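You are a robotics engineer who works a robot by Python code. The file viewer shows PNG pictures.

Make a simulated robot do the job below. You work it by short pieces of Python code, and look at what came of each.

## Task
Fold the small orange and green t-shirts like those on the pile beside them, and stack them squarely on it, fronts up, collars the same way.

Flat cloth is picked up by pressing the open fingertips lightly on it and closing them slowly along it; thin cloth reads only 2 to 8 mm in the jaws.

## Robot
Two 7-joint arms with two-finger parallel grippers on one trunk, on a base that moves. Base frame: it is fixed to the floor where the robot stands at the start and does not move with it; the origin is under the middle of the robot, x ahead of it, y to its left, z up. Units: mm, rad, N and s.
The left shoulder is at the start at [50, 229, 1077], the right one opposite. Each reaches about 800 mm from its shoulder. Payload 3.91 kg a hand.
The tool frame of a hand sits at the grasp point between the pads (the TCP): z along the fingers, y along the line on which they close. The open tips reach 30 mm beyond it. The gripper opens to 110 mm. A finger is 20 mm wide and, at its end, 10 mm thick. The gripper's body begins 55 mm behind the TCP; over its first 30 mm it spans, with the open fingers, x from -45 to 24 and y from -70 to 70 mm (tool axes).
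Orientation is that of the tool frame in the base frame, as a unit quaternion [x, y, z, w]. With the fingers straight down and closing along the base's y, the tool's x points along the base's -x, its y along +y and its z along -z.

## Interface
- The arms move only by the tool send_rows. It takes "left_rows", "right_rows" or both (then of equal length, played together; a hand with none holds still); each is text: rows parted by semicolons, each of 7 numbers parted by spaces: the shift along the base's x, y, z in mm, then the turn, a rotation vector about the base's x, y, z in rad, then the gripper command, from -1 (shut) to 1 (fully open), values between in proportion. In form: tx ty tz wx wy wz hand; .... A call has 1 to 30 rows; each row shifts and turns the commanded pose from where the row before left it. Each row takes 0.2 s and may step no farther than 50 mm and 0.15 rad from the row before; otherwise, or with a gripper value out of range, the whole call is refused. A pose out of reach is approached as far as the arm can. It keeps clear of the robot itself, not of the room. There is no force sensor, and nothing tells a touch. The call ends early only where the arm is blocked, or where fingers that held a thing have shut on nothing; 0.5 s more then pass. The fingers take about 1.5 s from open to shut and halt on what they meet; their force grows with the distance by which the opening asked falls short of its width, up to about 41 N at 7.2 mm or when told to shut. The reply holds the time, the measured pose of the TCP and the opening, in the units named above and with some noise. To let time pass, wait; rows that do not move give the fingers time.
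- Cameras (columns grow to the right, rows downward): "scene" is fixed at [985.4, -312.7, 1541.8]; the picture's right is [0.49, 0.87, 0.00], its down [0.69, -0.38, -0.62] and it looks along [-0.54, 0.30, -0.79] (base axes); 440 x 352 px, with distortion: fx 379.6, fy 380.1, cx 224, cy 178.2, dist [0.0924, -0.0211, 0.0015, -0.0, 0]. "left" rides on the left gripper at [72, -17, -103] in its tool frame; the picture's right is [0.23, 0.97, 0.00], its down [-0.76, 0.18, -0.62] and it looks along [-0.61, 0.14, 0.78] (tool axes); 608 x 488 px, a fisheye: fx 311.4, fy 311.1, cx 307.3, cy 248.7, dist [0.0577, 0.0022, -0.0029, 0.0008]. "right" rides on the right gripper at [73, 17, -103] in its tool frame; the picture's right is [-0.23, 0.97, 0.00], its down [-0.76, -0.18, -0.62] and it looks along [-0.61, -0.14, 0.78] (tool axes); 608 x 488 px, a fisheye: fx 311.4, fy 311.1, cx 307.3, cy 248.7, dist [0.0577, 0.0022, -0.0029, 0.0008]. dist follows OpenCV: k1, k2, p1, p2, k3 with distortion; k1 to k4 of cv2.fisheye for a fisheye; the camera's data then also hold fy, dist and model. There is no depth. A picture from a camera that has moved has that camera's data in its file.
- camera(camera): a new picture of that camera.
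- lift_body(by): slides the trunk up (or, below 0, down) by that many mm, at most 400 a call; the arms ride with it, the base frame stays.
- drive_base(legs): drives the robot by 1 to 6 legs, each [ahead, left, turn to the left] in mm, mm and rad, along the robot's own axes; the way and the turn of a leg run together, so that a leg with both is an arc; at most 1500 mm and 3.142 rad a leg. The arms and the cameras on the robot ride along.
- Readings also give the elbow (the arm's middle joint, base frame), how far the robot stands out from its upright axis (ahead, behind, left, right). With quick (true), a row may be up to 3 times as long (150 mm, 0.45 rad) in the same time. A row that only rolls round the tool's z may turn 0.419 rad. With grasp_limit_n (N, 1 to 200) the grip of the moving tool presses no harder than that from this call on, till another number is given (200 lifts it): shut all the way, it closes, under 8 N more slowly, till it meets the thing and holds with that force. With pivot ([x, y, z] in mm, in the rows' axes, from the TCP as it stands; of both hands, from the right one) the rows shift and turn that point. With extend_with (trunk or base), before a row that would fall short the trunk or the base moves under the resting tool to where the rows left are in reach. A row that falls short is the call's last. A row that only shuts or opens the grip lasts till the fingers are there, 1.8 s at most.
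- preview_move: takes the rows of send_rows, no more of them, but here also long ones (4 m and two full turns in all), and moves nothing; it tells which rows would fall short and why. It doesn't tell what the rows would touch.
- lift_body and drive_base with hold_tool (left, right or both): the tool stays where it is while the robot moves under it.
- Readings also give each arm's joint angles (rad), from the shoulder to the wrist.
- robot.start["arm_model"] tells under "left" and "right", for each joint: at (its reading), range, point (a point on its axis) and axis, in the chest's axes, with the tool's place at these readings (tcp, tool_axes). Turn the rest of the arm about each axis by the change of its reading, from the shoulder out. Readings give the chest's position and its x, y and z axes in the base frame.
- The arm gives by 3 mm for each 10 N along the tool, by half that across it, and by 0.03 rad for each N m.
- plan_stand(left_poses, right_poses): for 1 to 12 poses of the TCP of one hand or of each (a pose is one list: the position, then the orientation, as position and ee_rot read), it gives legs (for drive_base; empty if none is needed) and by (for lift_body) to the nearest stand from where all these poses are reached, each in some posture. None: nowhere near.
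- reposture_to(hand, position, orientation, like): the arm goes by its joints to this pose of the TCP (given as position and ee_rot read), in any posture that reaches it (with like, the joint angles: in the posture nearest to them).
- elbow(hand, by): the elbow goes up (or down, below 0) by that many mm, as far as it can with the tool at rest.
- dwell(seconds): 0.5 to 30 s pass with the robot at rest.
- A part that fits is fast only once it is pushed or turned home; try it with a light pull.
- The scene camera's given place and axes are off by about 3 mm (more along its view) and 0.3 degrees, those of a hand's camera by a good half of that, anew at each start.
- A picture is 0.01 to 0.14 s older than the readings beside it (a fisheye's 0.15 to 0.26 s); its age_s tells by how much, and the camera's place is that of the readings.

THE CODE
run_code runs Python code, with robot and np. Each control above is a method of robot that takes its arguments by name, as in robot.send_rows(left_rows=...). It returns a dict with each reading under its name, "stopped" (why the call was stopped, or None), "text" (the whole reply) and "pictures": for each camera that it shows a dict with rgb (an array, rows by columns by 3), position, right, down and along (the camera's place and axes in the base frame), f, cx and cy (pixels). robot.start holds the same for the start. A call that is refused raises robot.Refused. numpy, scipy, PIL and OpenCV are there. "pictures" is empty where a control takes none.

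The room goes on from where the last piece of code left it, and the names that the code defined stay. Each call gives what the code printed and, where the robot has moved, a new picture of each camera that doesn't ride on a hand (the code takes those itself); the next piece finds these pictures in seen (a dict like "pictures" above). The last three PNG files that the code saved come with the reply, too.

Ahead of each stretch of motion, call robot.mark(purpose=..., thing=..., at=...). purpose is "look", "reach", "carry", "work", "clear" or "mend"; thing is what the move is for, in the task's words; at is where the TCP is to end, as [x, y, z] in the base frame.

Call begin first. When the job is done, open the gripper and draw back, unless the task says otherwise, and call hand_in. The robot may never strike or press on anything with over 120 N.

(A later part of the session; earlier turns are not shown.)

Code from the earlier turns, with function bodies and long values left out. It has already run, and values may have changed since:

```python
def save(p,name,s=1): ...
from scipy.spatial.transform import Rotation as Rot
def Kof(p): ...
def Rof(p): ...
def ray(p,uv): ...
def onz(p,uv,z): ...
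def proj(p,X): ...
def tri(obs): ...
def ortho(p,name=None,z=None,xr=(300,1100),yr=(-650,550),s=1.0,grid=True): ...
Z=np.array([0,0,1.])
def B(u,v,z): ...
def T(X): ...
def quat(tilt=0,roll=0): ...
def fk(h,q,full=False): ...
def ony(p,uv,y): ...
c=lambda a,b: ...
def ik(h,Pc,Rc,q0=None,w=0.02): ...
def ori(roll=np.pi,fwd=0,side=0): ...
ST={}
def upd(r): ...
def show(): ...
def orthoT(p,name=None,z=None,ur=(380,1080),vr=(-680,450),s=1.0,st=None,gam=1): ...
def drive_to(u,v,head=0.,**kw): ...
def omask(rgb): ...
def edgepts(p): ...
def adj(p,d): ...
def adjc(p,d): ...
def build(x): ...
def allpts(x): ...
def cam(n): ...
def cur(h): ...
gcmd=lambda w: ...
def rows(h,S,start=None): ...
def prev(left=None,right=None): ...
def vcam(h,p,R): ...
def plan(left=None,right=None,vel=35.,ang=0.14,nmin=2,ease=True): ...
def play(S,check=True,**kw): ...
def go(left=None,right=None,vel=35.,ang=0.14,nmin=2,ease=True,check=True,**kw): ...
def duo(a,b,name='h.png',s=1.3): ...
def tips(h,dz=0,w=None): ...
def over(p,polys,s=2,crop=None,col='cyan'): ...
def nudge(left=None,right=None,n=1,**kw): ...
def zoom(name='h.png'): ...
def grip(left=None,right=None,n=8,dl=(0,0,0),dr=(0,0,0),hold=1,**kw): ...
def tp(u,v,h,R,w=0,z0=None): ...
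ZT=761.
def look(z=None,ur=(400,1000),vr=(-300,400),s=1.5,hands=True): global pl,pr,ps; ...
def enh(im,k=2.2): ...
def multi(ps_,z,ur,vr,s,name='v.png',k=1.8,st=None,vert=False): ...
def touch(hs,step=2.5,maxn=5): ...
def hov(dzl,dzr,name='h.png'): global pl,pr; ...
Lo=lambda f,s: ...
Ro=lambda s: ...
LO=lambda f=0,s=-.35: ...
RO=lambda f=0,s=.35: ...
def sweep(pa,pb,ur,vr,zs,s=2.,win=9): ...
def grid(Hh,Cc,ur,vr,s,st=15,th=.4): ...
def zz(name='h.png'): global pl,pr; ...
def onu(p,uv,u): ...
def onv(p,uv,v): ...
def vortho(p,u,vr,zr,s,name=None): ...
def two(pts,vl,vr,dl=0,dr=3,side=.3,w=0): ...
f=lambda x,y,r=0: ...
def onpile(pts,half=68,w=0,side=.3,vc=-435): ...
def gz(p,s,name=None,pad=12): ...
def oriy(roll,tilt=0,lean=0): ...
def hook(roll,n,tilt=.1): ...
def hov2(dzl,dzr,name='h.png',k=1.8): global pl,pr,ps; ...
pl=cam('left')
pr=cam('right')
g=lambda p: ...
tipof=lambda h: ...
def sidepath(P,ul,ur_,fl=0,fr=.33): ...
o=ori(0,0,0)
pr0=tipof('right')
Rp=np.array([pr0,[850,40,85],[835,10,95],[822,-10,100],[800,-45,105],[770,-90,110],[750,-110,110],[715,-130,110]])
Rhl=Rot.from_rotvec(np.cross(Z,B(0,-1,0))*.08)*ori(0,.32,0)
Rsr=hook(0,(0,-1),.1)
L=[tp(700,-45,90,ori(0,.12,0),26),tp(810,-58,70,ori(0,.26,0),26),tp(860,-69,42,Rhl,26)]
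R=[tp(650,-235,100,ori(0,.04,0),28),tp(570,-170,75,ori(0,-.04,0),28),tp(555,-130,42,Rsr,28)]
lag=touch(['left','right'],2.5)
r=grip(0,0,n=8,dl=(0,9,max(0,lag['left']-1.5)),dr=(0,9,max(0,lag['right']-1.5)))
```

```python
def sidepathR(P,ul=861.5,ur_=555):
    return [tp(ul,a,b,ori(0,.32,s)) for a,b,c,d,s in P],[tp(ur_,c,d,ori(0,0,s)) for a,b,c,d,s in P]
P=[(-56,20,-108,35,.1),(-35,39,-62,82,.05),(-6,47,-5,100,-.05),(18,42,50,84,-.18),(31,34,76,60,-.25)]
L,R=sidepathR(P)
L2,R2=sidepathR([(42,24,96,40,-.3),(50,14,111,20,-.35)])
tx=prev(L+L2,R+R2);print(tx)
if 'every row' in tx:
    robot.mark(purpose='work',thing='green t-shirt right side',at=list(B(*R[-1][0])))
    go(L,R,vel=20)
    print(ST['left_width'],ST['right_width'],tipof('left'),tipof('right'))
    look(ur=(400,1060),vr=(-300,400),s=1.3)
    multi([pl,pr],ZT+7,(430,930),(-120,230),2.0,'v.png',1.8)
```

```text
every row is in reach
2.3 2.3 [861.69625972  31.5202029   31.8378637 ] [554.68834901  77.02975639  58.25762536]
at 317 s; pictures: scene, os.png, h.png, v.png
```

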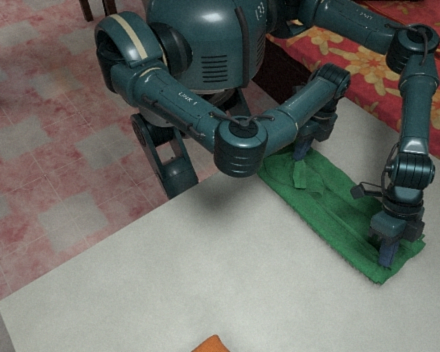

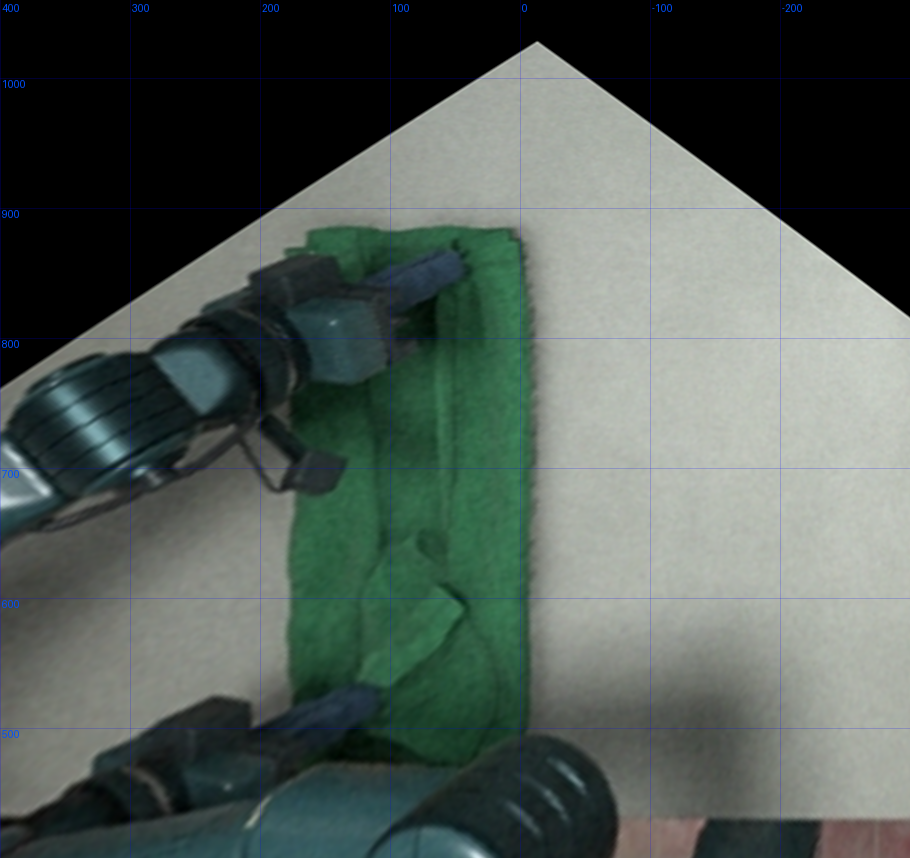

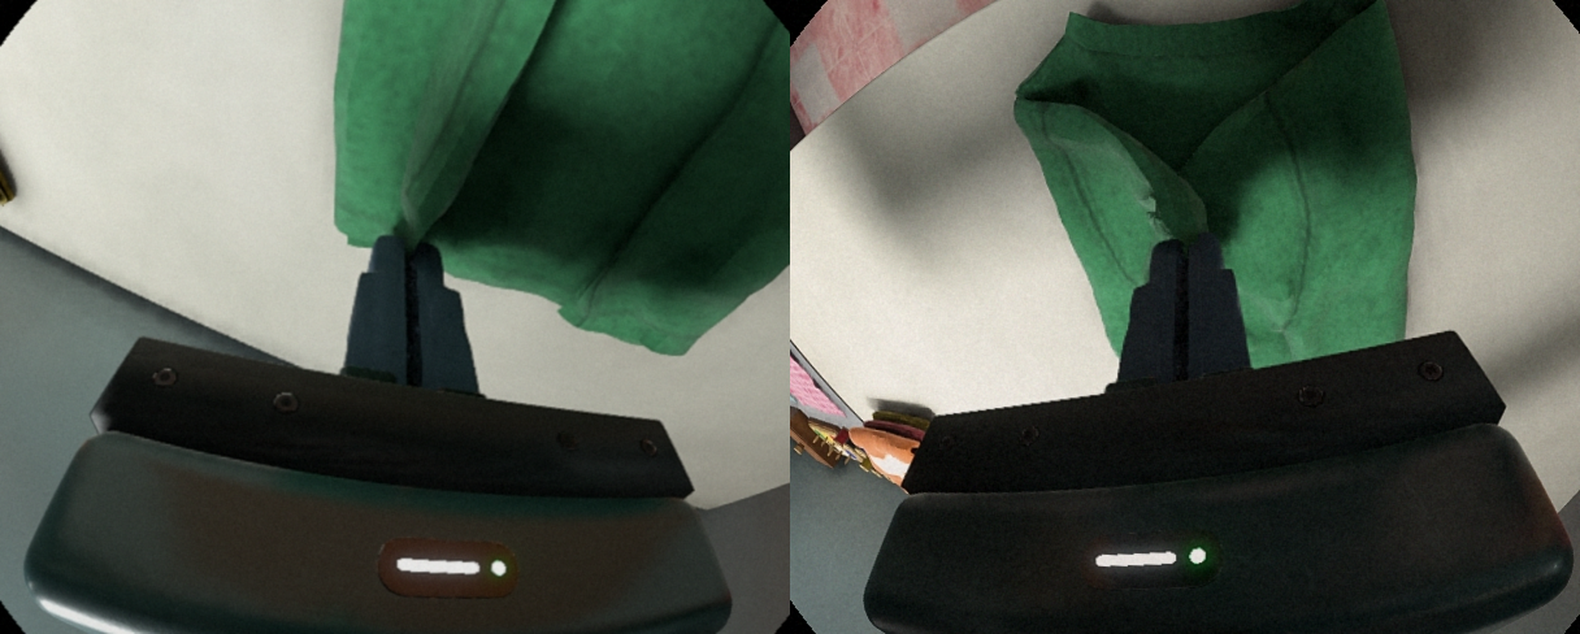

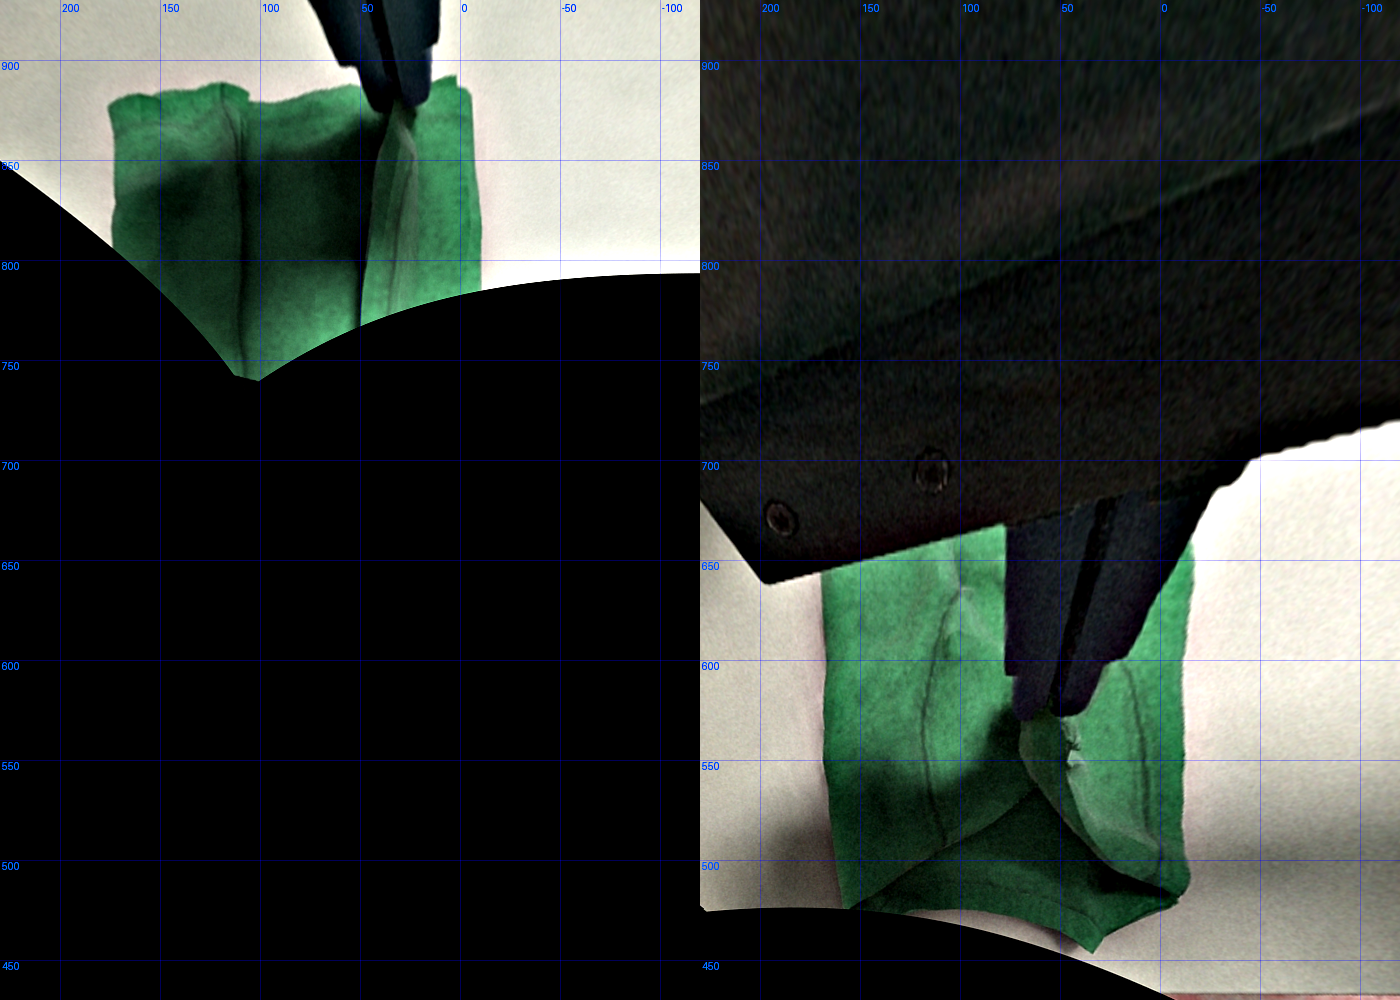

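```python
L2,R2=sidepathR([(42,24,96,40,-.3),(50,14,113,20,-.35)])
robot.mark(purpose='work',thing='green t-shirt right side',at=list(B(*R2[-1][0])))
go(L2,R2,vel=14)
print(ST['left_width'],ST['right_width'],tipof('left'),tipof('right'))
look(ur=(400,1060),vr=(-300,400),s=1.3)
multi([pl,pr],ZT+7,(430,930),(-120,230),2.0,'v.png',1.8)
```

```text
2.3 2.3 [861.31086634  50.75905171  14.28880902] [555.30892962 112.70741139  19.90513635]
at 318 s; pictures: scene, os.png, h.png, v.png
```

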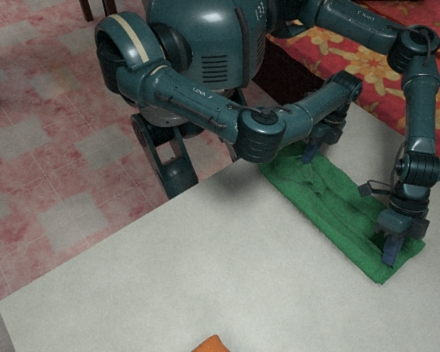

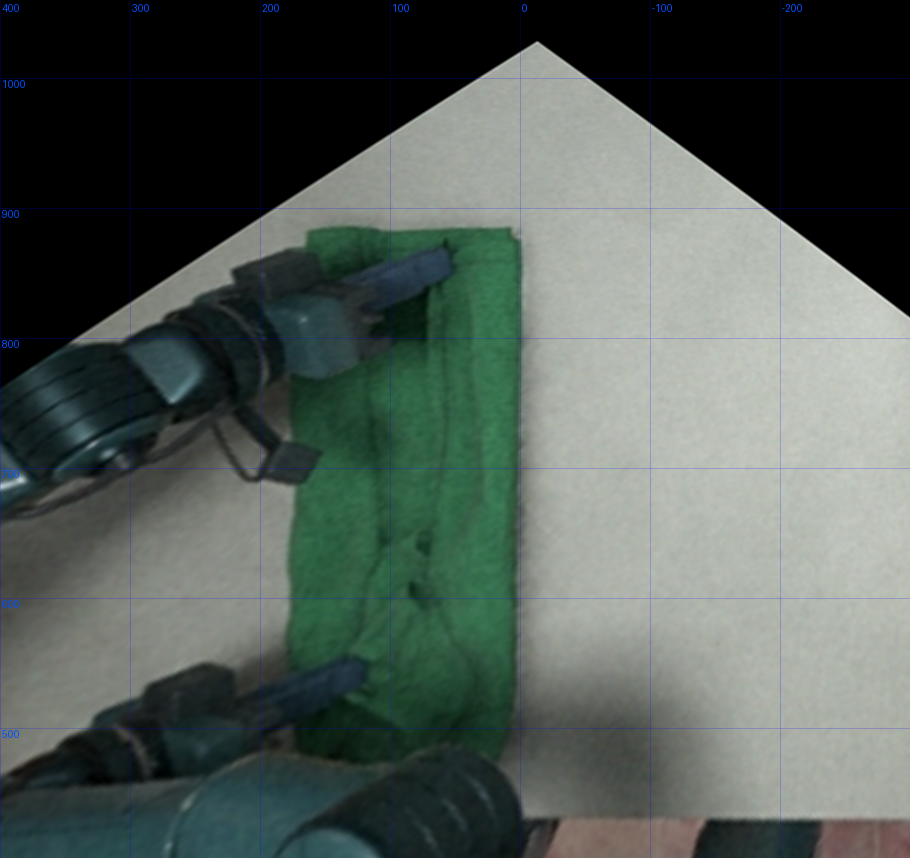

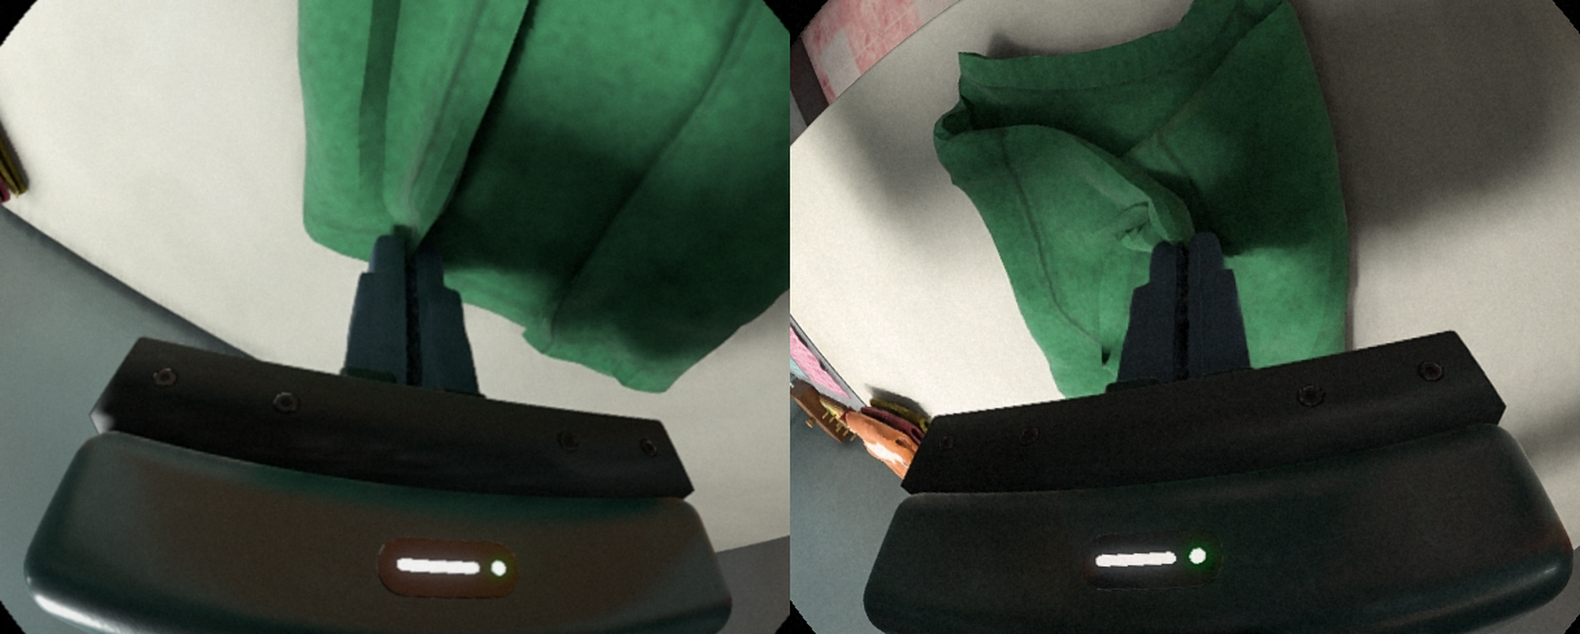

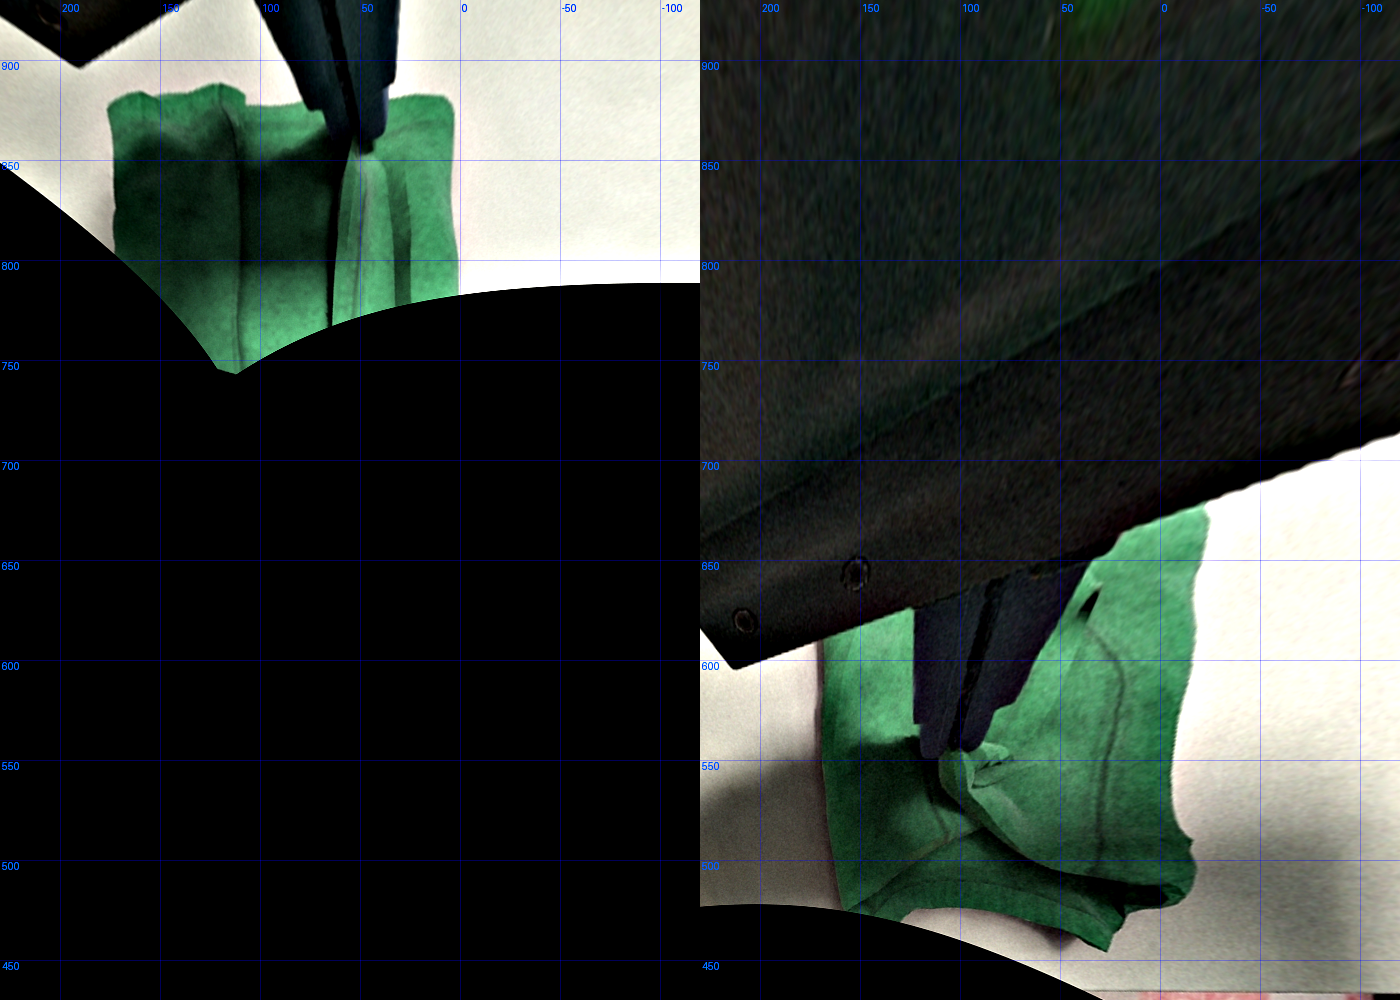

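```python
robot.mark(purpose='clear',thing='green t-shirt right side',at=list(B(555,120,850)))
L=[tp(861.5,51,14,ori(0,.32,-.35),14),tp(861.5,58,15,ori(0,.32,-.35),22),tp(861.5,69,26,ori(0,.32,-.3),24),tp(858,90,65,ori(0,.32,-.2),26)]
R=[tp(555,112,20,ori(0,0,-.35),14),tp(555,118,21,ori(0,0,-.35),24),tp(555,124,34,ori(0,0,-.3),26),tp(565,100,75,ori(0,0,-.12),26)]
go(L,R,vel=[1.6,3,9,22])
look(ur=(400,1060),vr=(-300,400),s=1.3)
multi([pl,pr],ZT+8,(430,930),(-120,230),2.0,'v.png',1.8)
```

```text
at 320 s; pictures: scene, os.png, h.png, v.png
```

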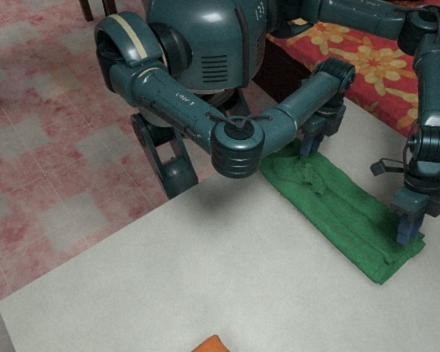

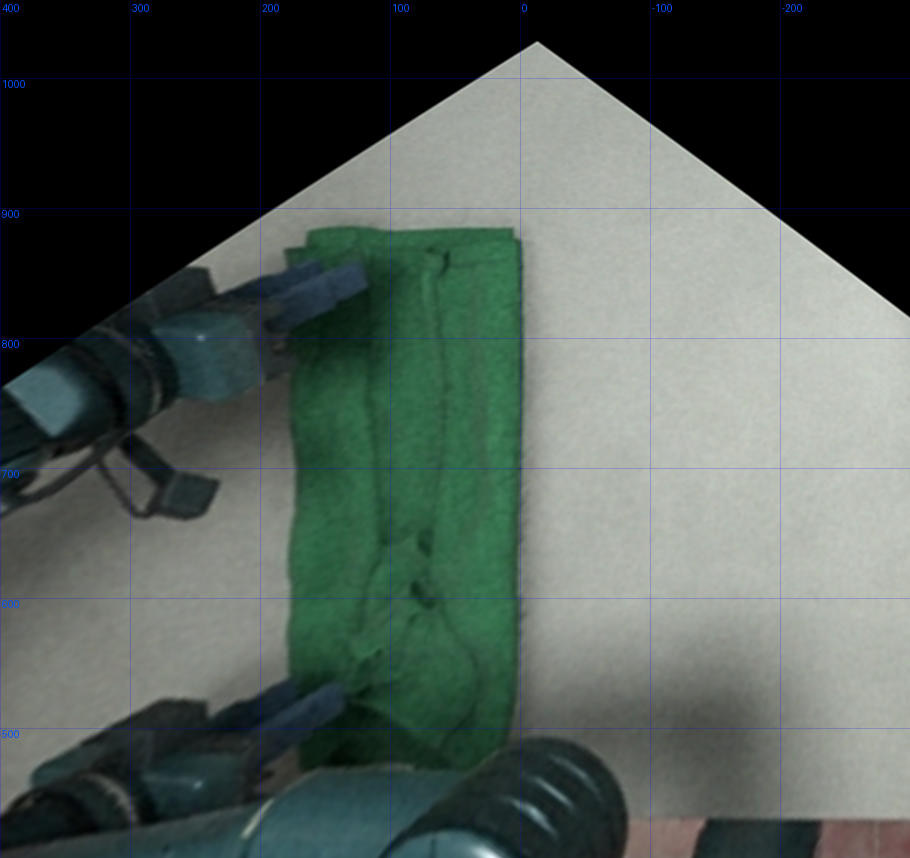

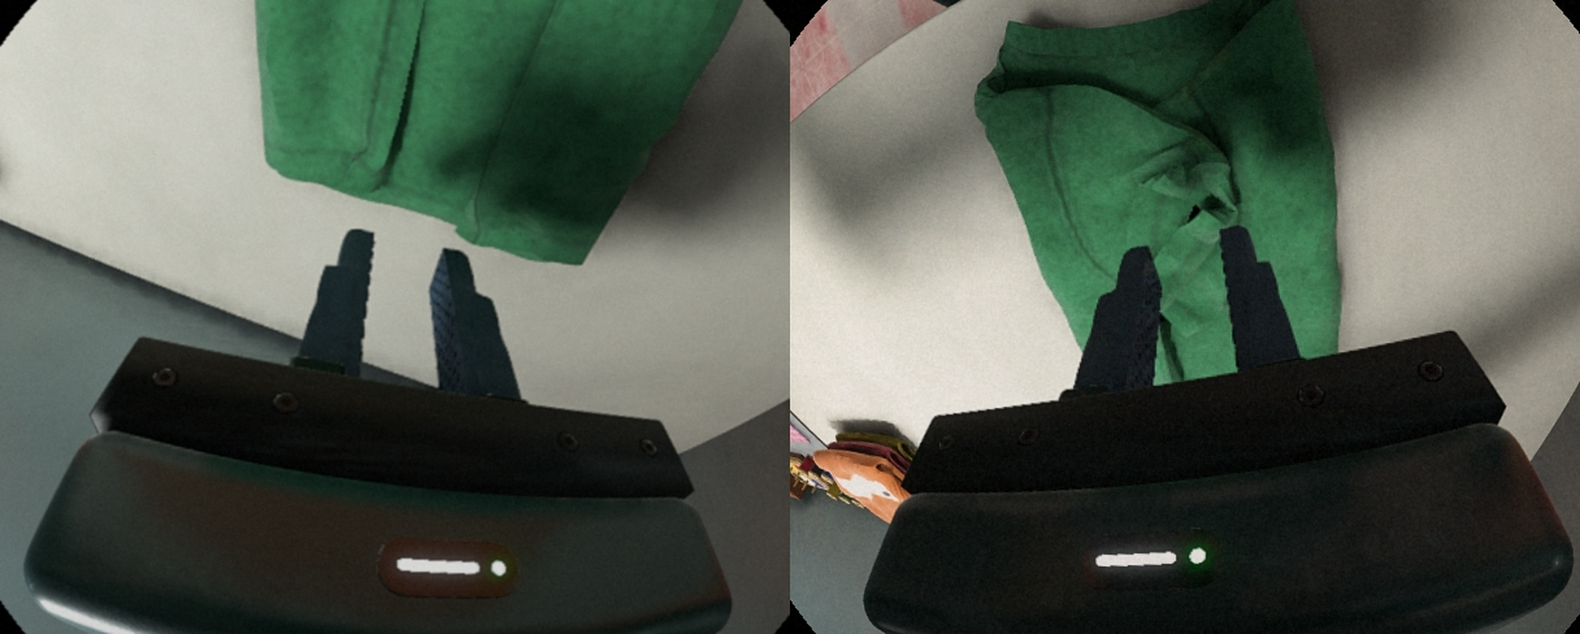

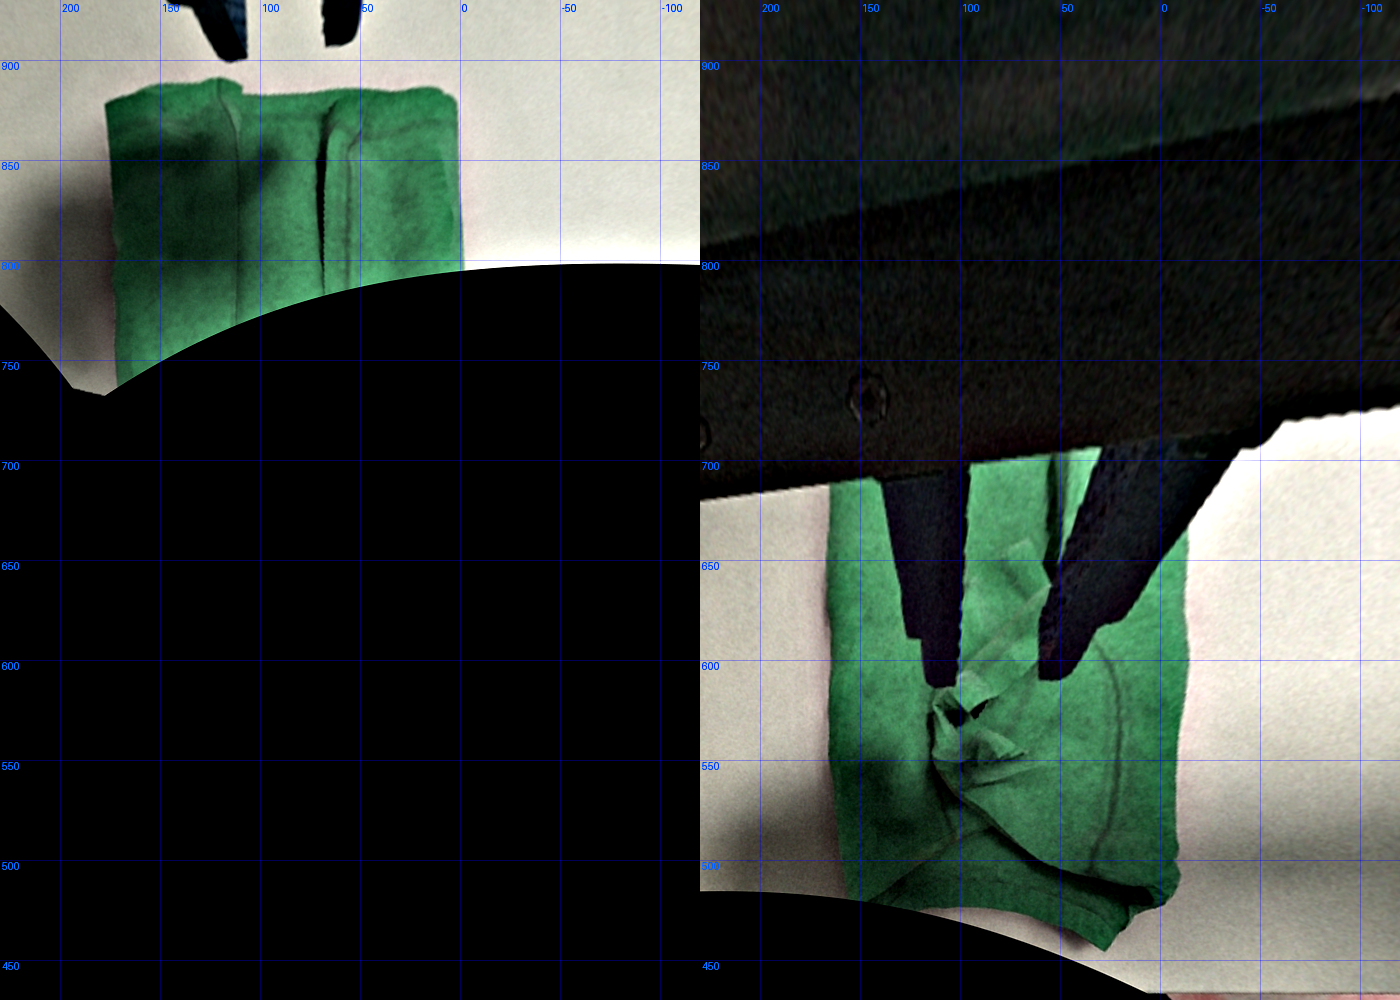

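```python
o=ori(0,0,0)
R=[tp(560,68,52,ori(0,0,-.05),10),tp(559,52,30,o,0),tp(559,56,18,o,0),tp(561,105,17.5,o,0),tp(566,143,18,ori(0,0,-.05),0),tp(572,147,42,ori(0,0,-.05),6),tp(600,100,90,ori(0,0,0),20)]
robot.mark(purpose='work',thing='green t-shirt right sleeve',at=list(B(566,143,809)))
go(None,R,vel=[28,22,18,20,22,22,28])
look(ur=(400,1060),vr=(-300,400),s=1.3)
multi([pl,pr],ZT+8,(430,930),(-120,230),2.0,'v.png',1.8)
```

```text
at 323 s; pictures: scene, os.png, h.png, v.png
```

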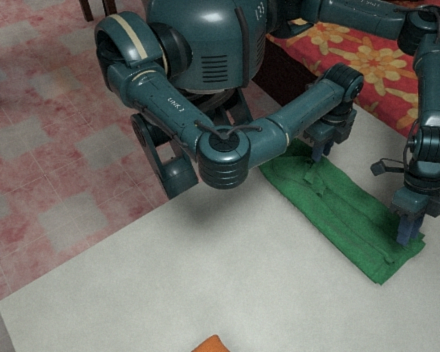

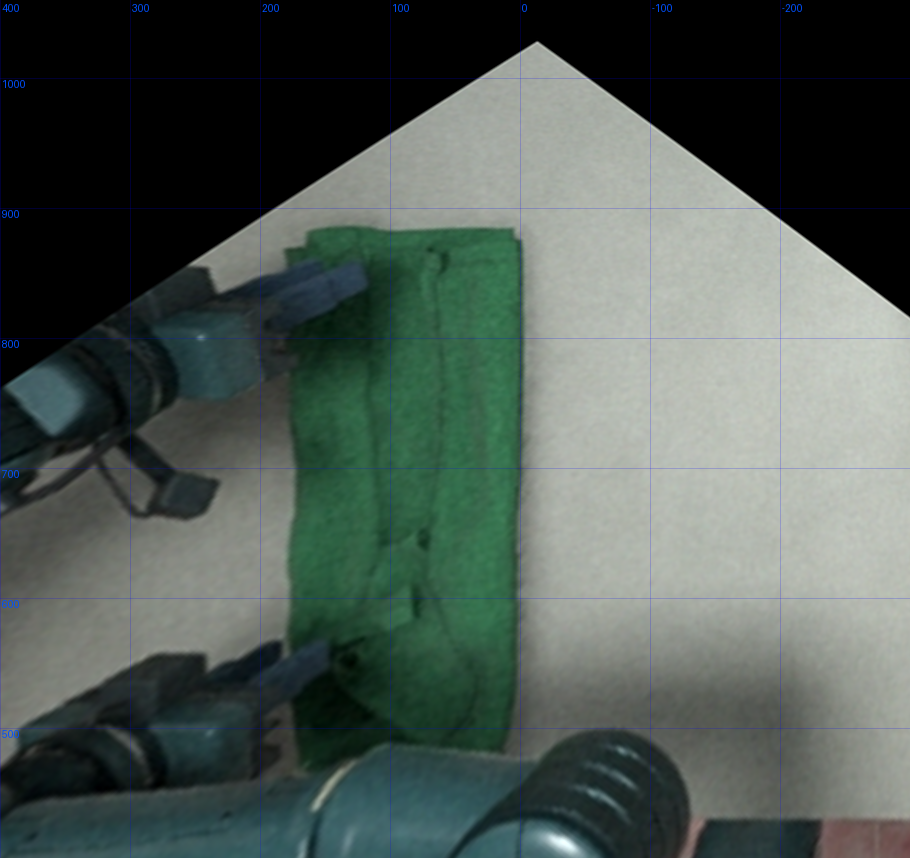

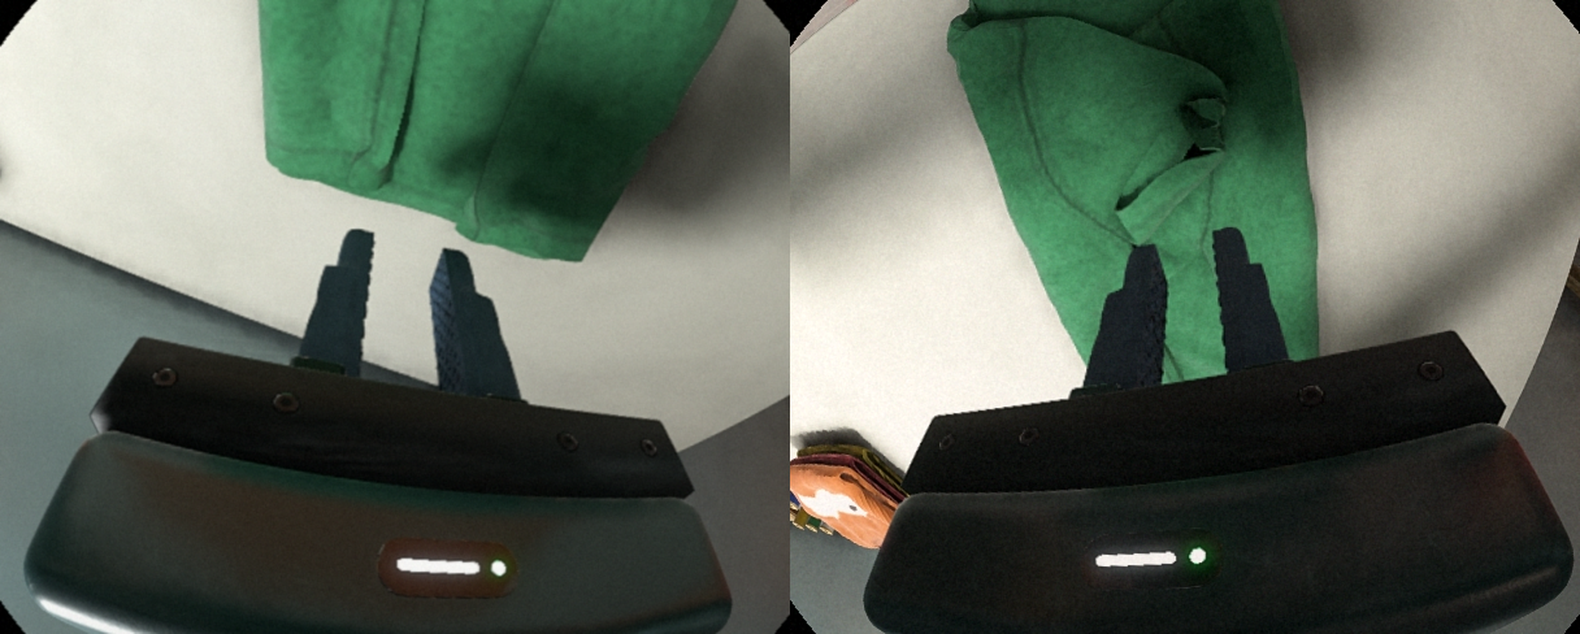

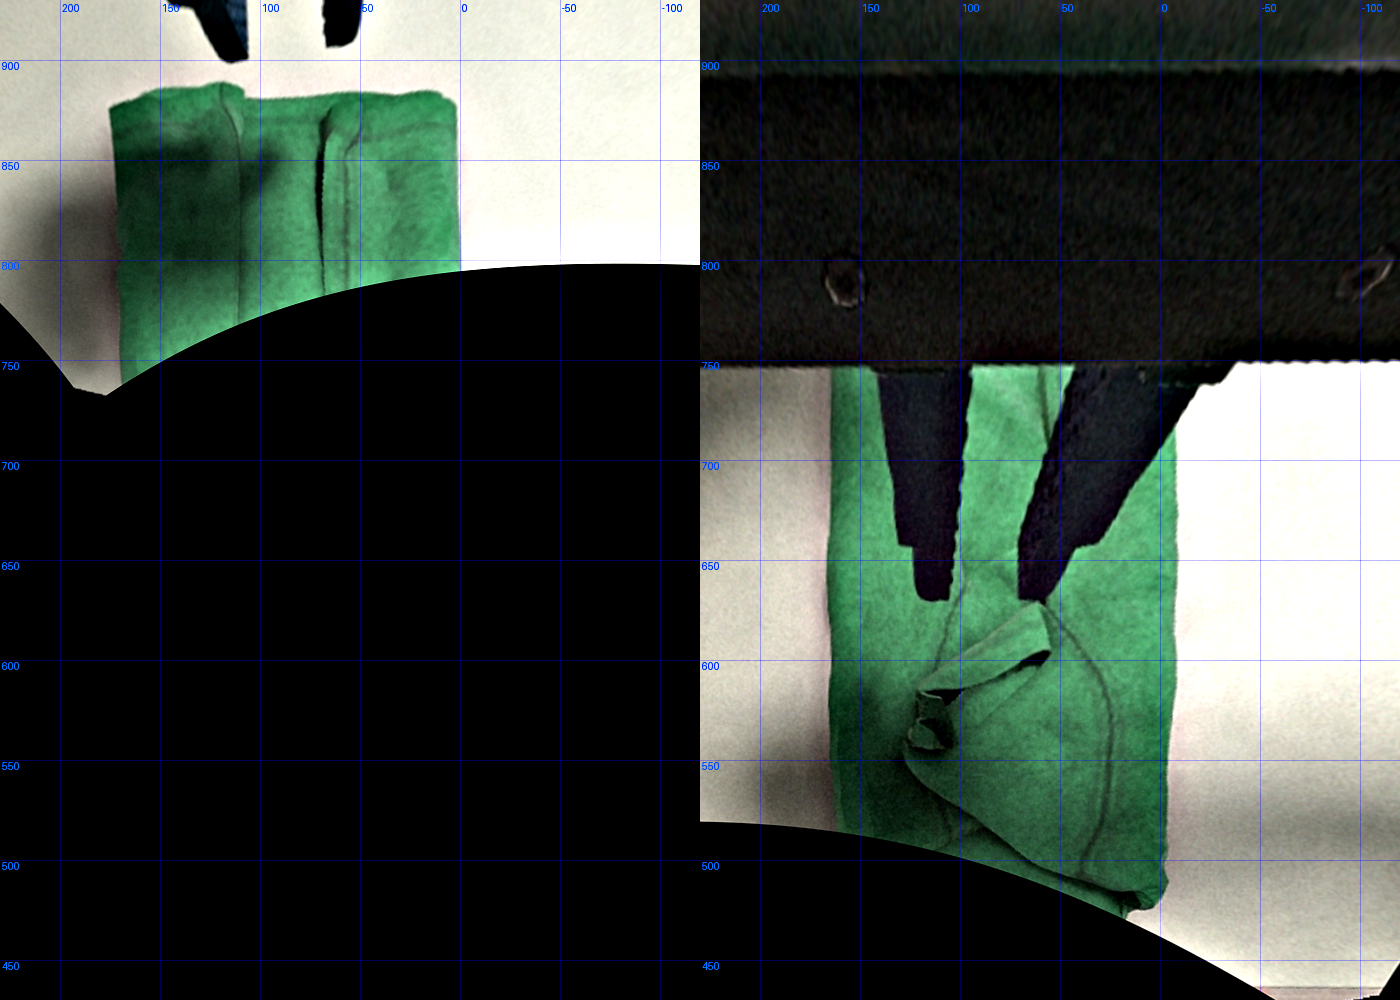

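```python
print(ST['stands out'],ST['trunk travel left (down, up)'])
bv=13.3
for U0 in (872,864):
  for fw in (-.1,0,.08):
    L=[tp(850,bv+110,80,ori(.8,.2,-.2),28),tp(U0,bv+66,40,LO(fw,-.3),28),tp(U0,bv+66,3,LO(fw,-.3),28)]
    R=[tp(680,bv-60,95,ori(-.6,0,.1),28),tp(U0,bv-66,40,RO(fw,.3),28),tp(U0,bv-66,3,RO(fw,.3),28)]
    print(U0,fw,prev(L,R)[:420])
```

```text
[620.0, 300.0, 410.0, 300.0] [-297.0, 206.0]
872 -0.1 every row is in reach
872 0 every row is in reach
872 0.08 every row is in reach
864 -0.1 every row is in reach
864 0 every row is in reach
864 0.08 every row is in reach
at 323 s; pictures: scene
```

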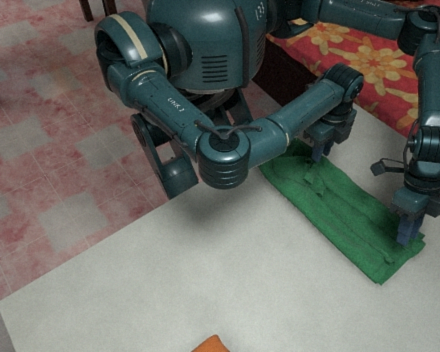

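```python
robot.mark(purpose='reach',thing='green t-shirt hem',at=list(B(877,152,797)))
r=drive_to(254,86);print(r['stopped'],T(np.r_[ST['robot x, y, heading'][:2],0]),ST['robot x, y, heading'],tipof('left'),tipof('right'))
L=[tp(860,190,75,ori(.4,.27,-.22),28),tp(866,200,70,ori(1.1,.1,-.27),28),tp(875,152,46,LO(-.1,-.3),28)]
R=[tp(650,60,100,ori(-.5,0,.05),28),tp(780,0,85,ori(-1.2,0,.2),28),tp(875,21,46,RO(-.1,.3),28)]
go(L,R,vel=32)
print(tipof('left'),tipof('right'))
hov2(-40,-40)
multi([pl,pr],ZT+6,(780,940),(-30,200),3.6,'v.png',1.8)
```

```text
None [253.17024965  87.36077319   0.        ] [237.8, 123.2, 0.147] [862.24420669 164.41566303  64.68788002] [604.66074827 174.67405433  89.10030006]
[874.55763974 152.27829415  46.20253951] [874.96782804  21.78927424  46.55151478]
at 328 s; pictures: scene, h.png, v.png
```

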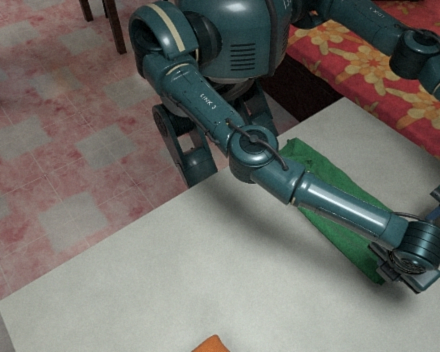

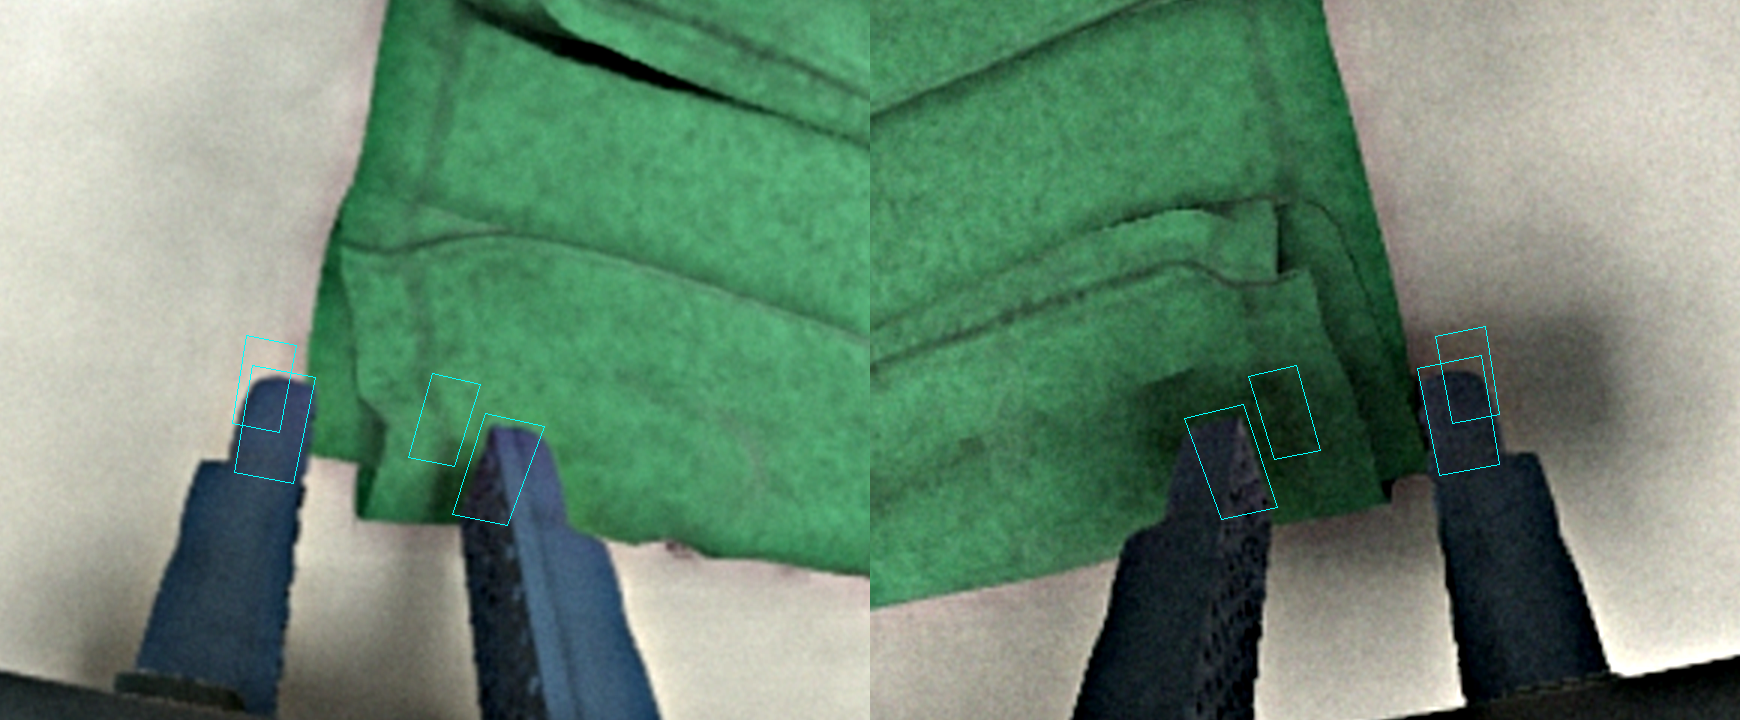

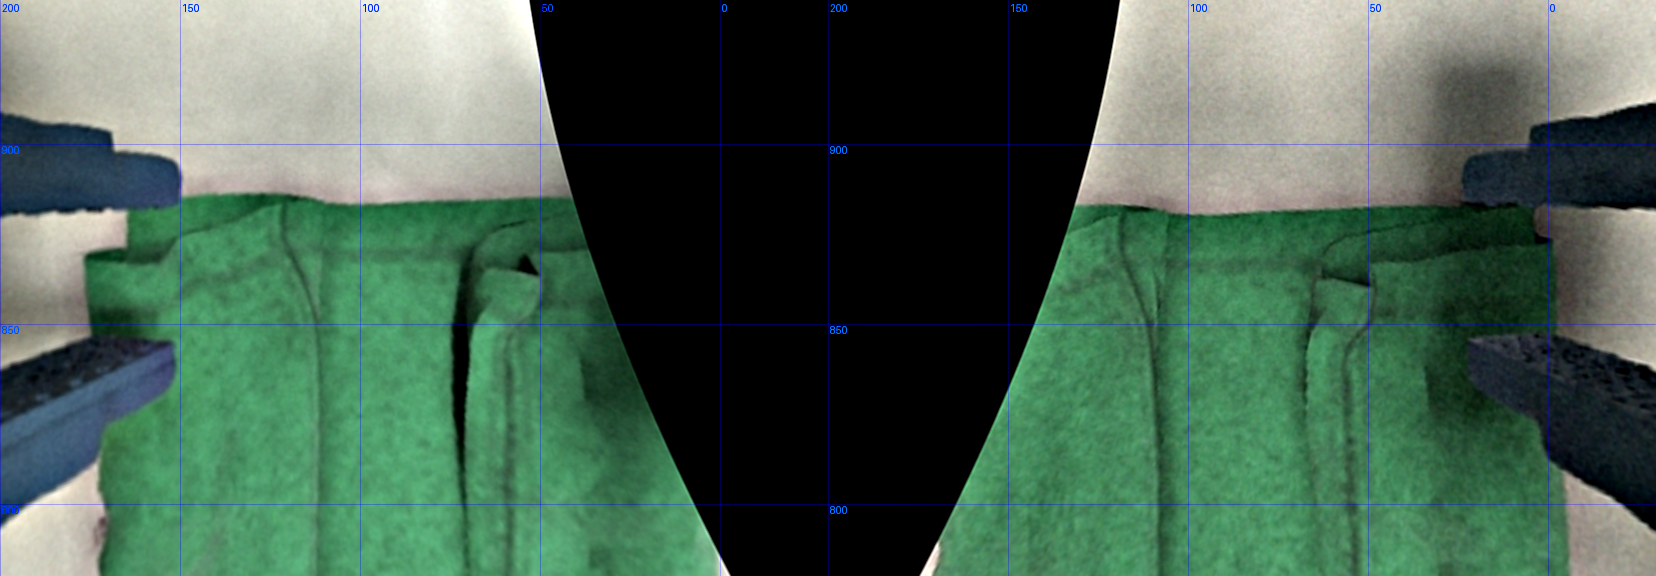

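```python
go([tp(871,152,12,LO(-.1,-.3),36)],[tp(870,21,12,RO(-.1,.3),36)],vel=12)
print(tipof('left'),tipof('right'))
lag=touch(['left','right'],2.5)
print(tipof('left'),tipof('right'))
hov2(0,0)
```

```text
[871.49993126 151.62185245  11.49652995] [870.10513962  20.71133607  11.19653136]
{'left': (798.7, 0.2), 'right': (798.4, 0.2)}
{'left': (796.6, 0.6), 'right': (796.7, 1.0)}
{'left': (794.5, 1.0), 'right': (795.4, 2.2)}
{'left': (792.5, 1.5), 'right': (795.4, 2.2)}
[871.18587564 150.85937684   2.99652995] [869.93793752  20.67912627   5.90361686]
at 333 s; pictures: scene, h.png
```

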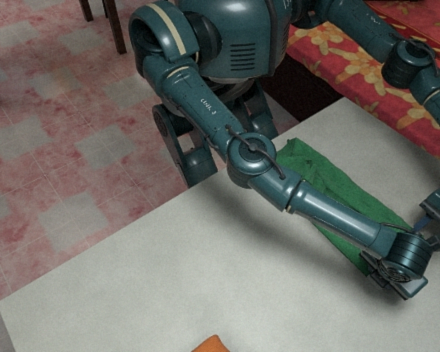

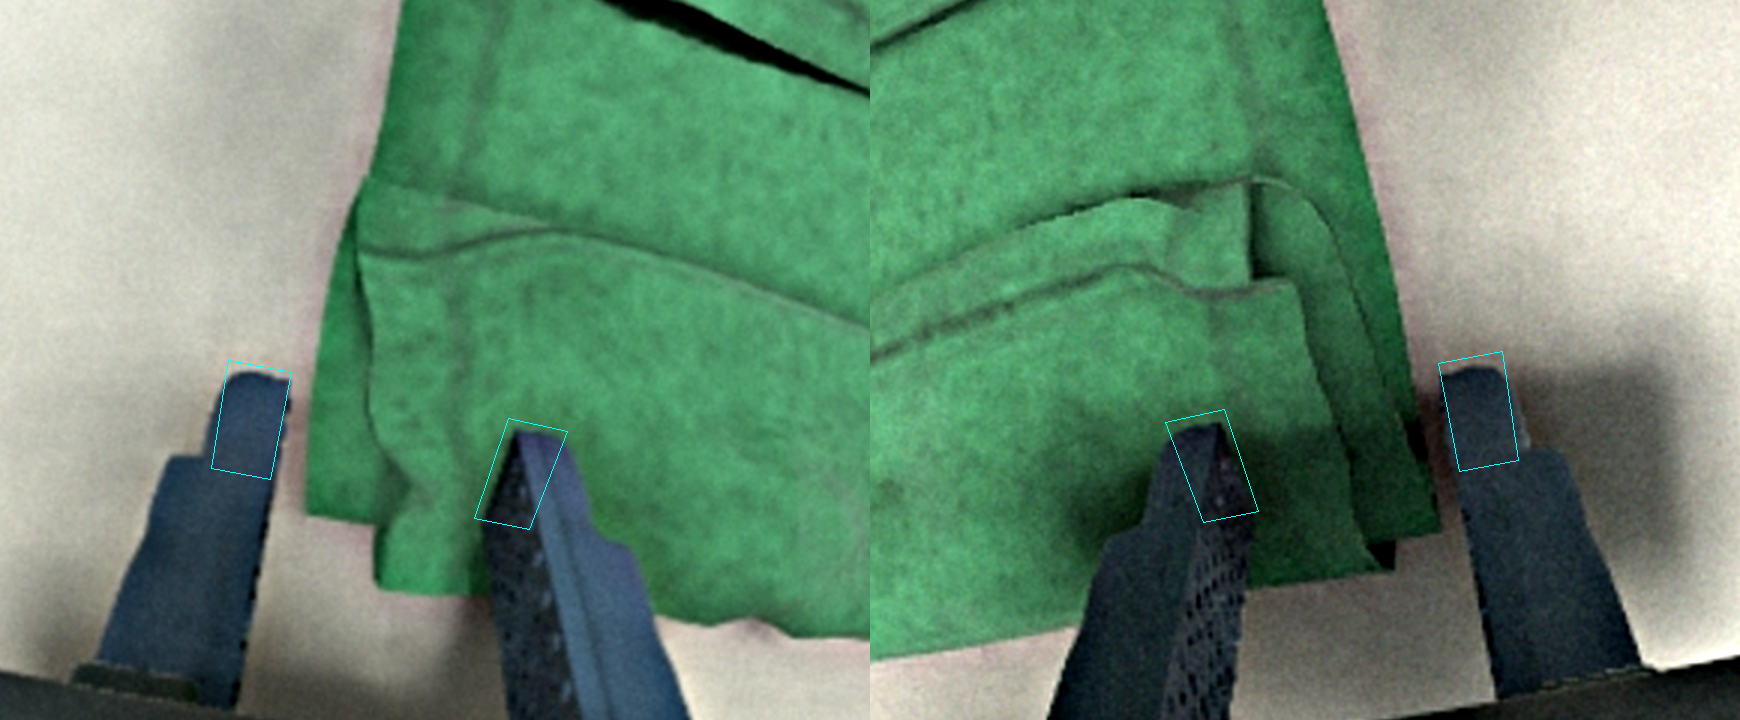

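```python
r=grip(0,0,n=9,dl=(-12,0,0),dr=(-12,0,.7))
print(ST['left_width'],ST['right_width'],tipof('left'),tipof('right'))
hov2(0,0)
```

```text
4.3 3.9 [859.48158288 152.16644853   3.30253951] [858.52080525  20.02226064   7.31647824]
at 335 s; pictures: scene, h.png
```

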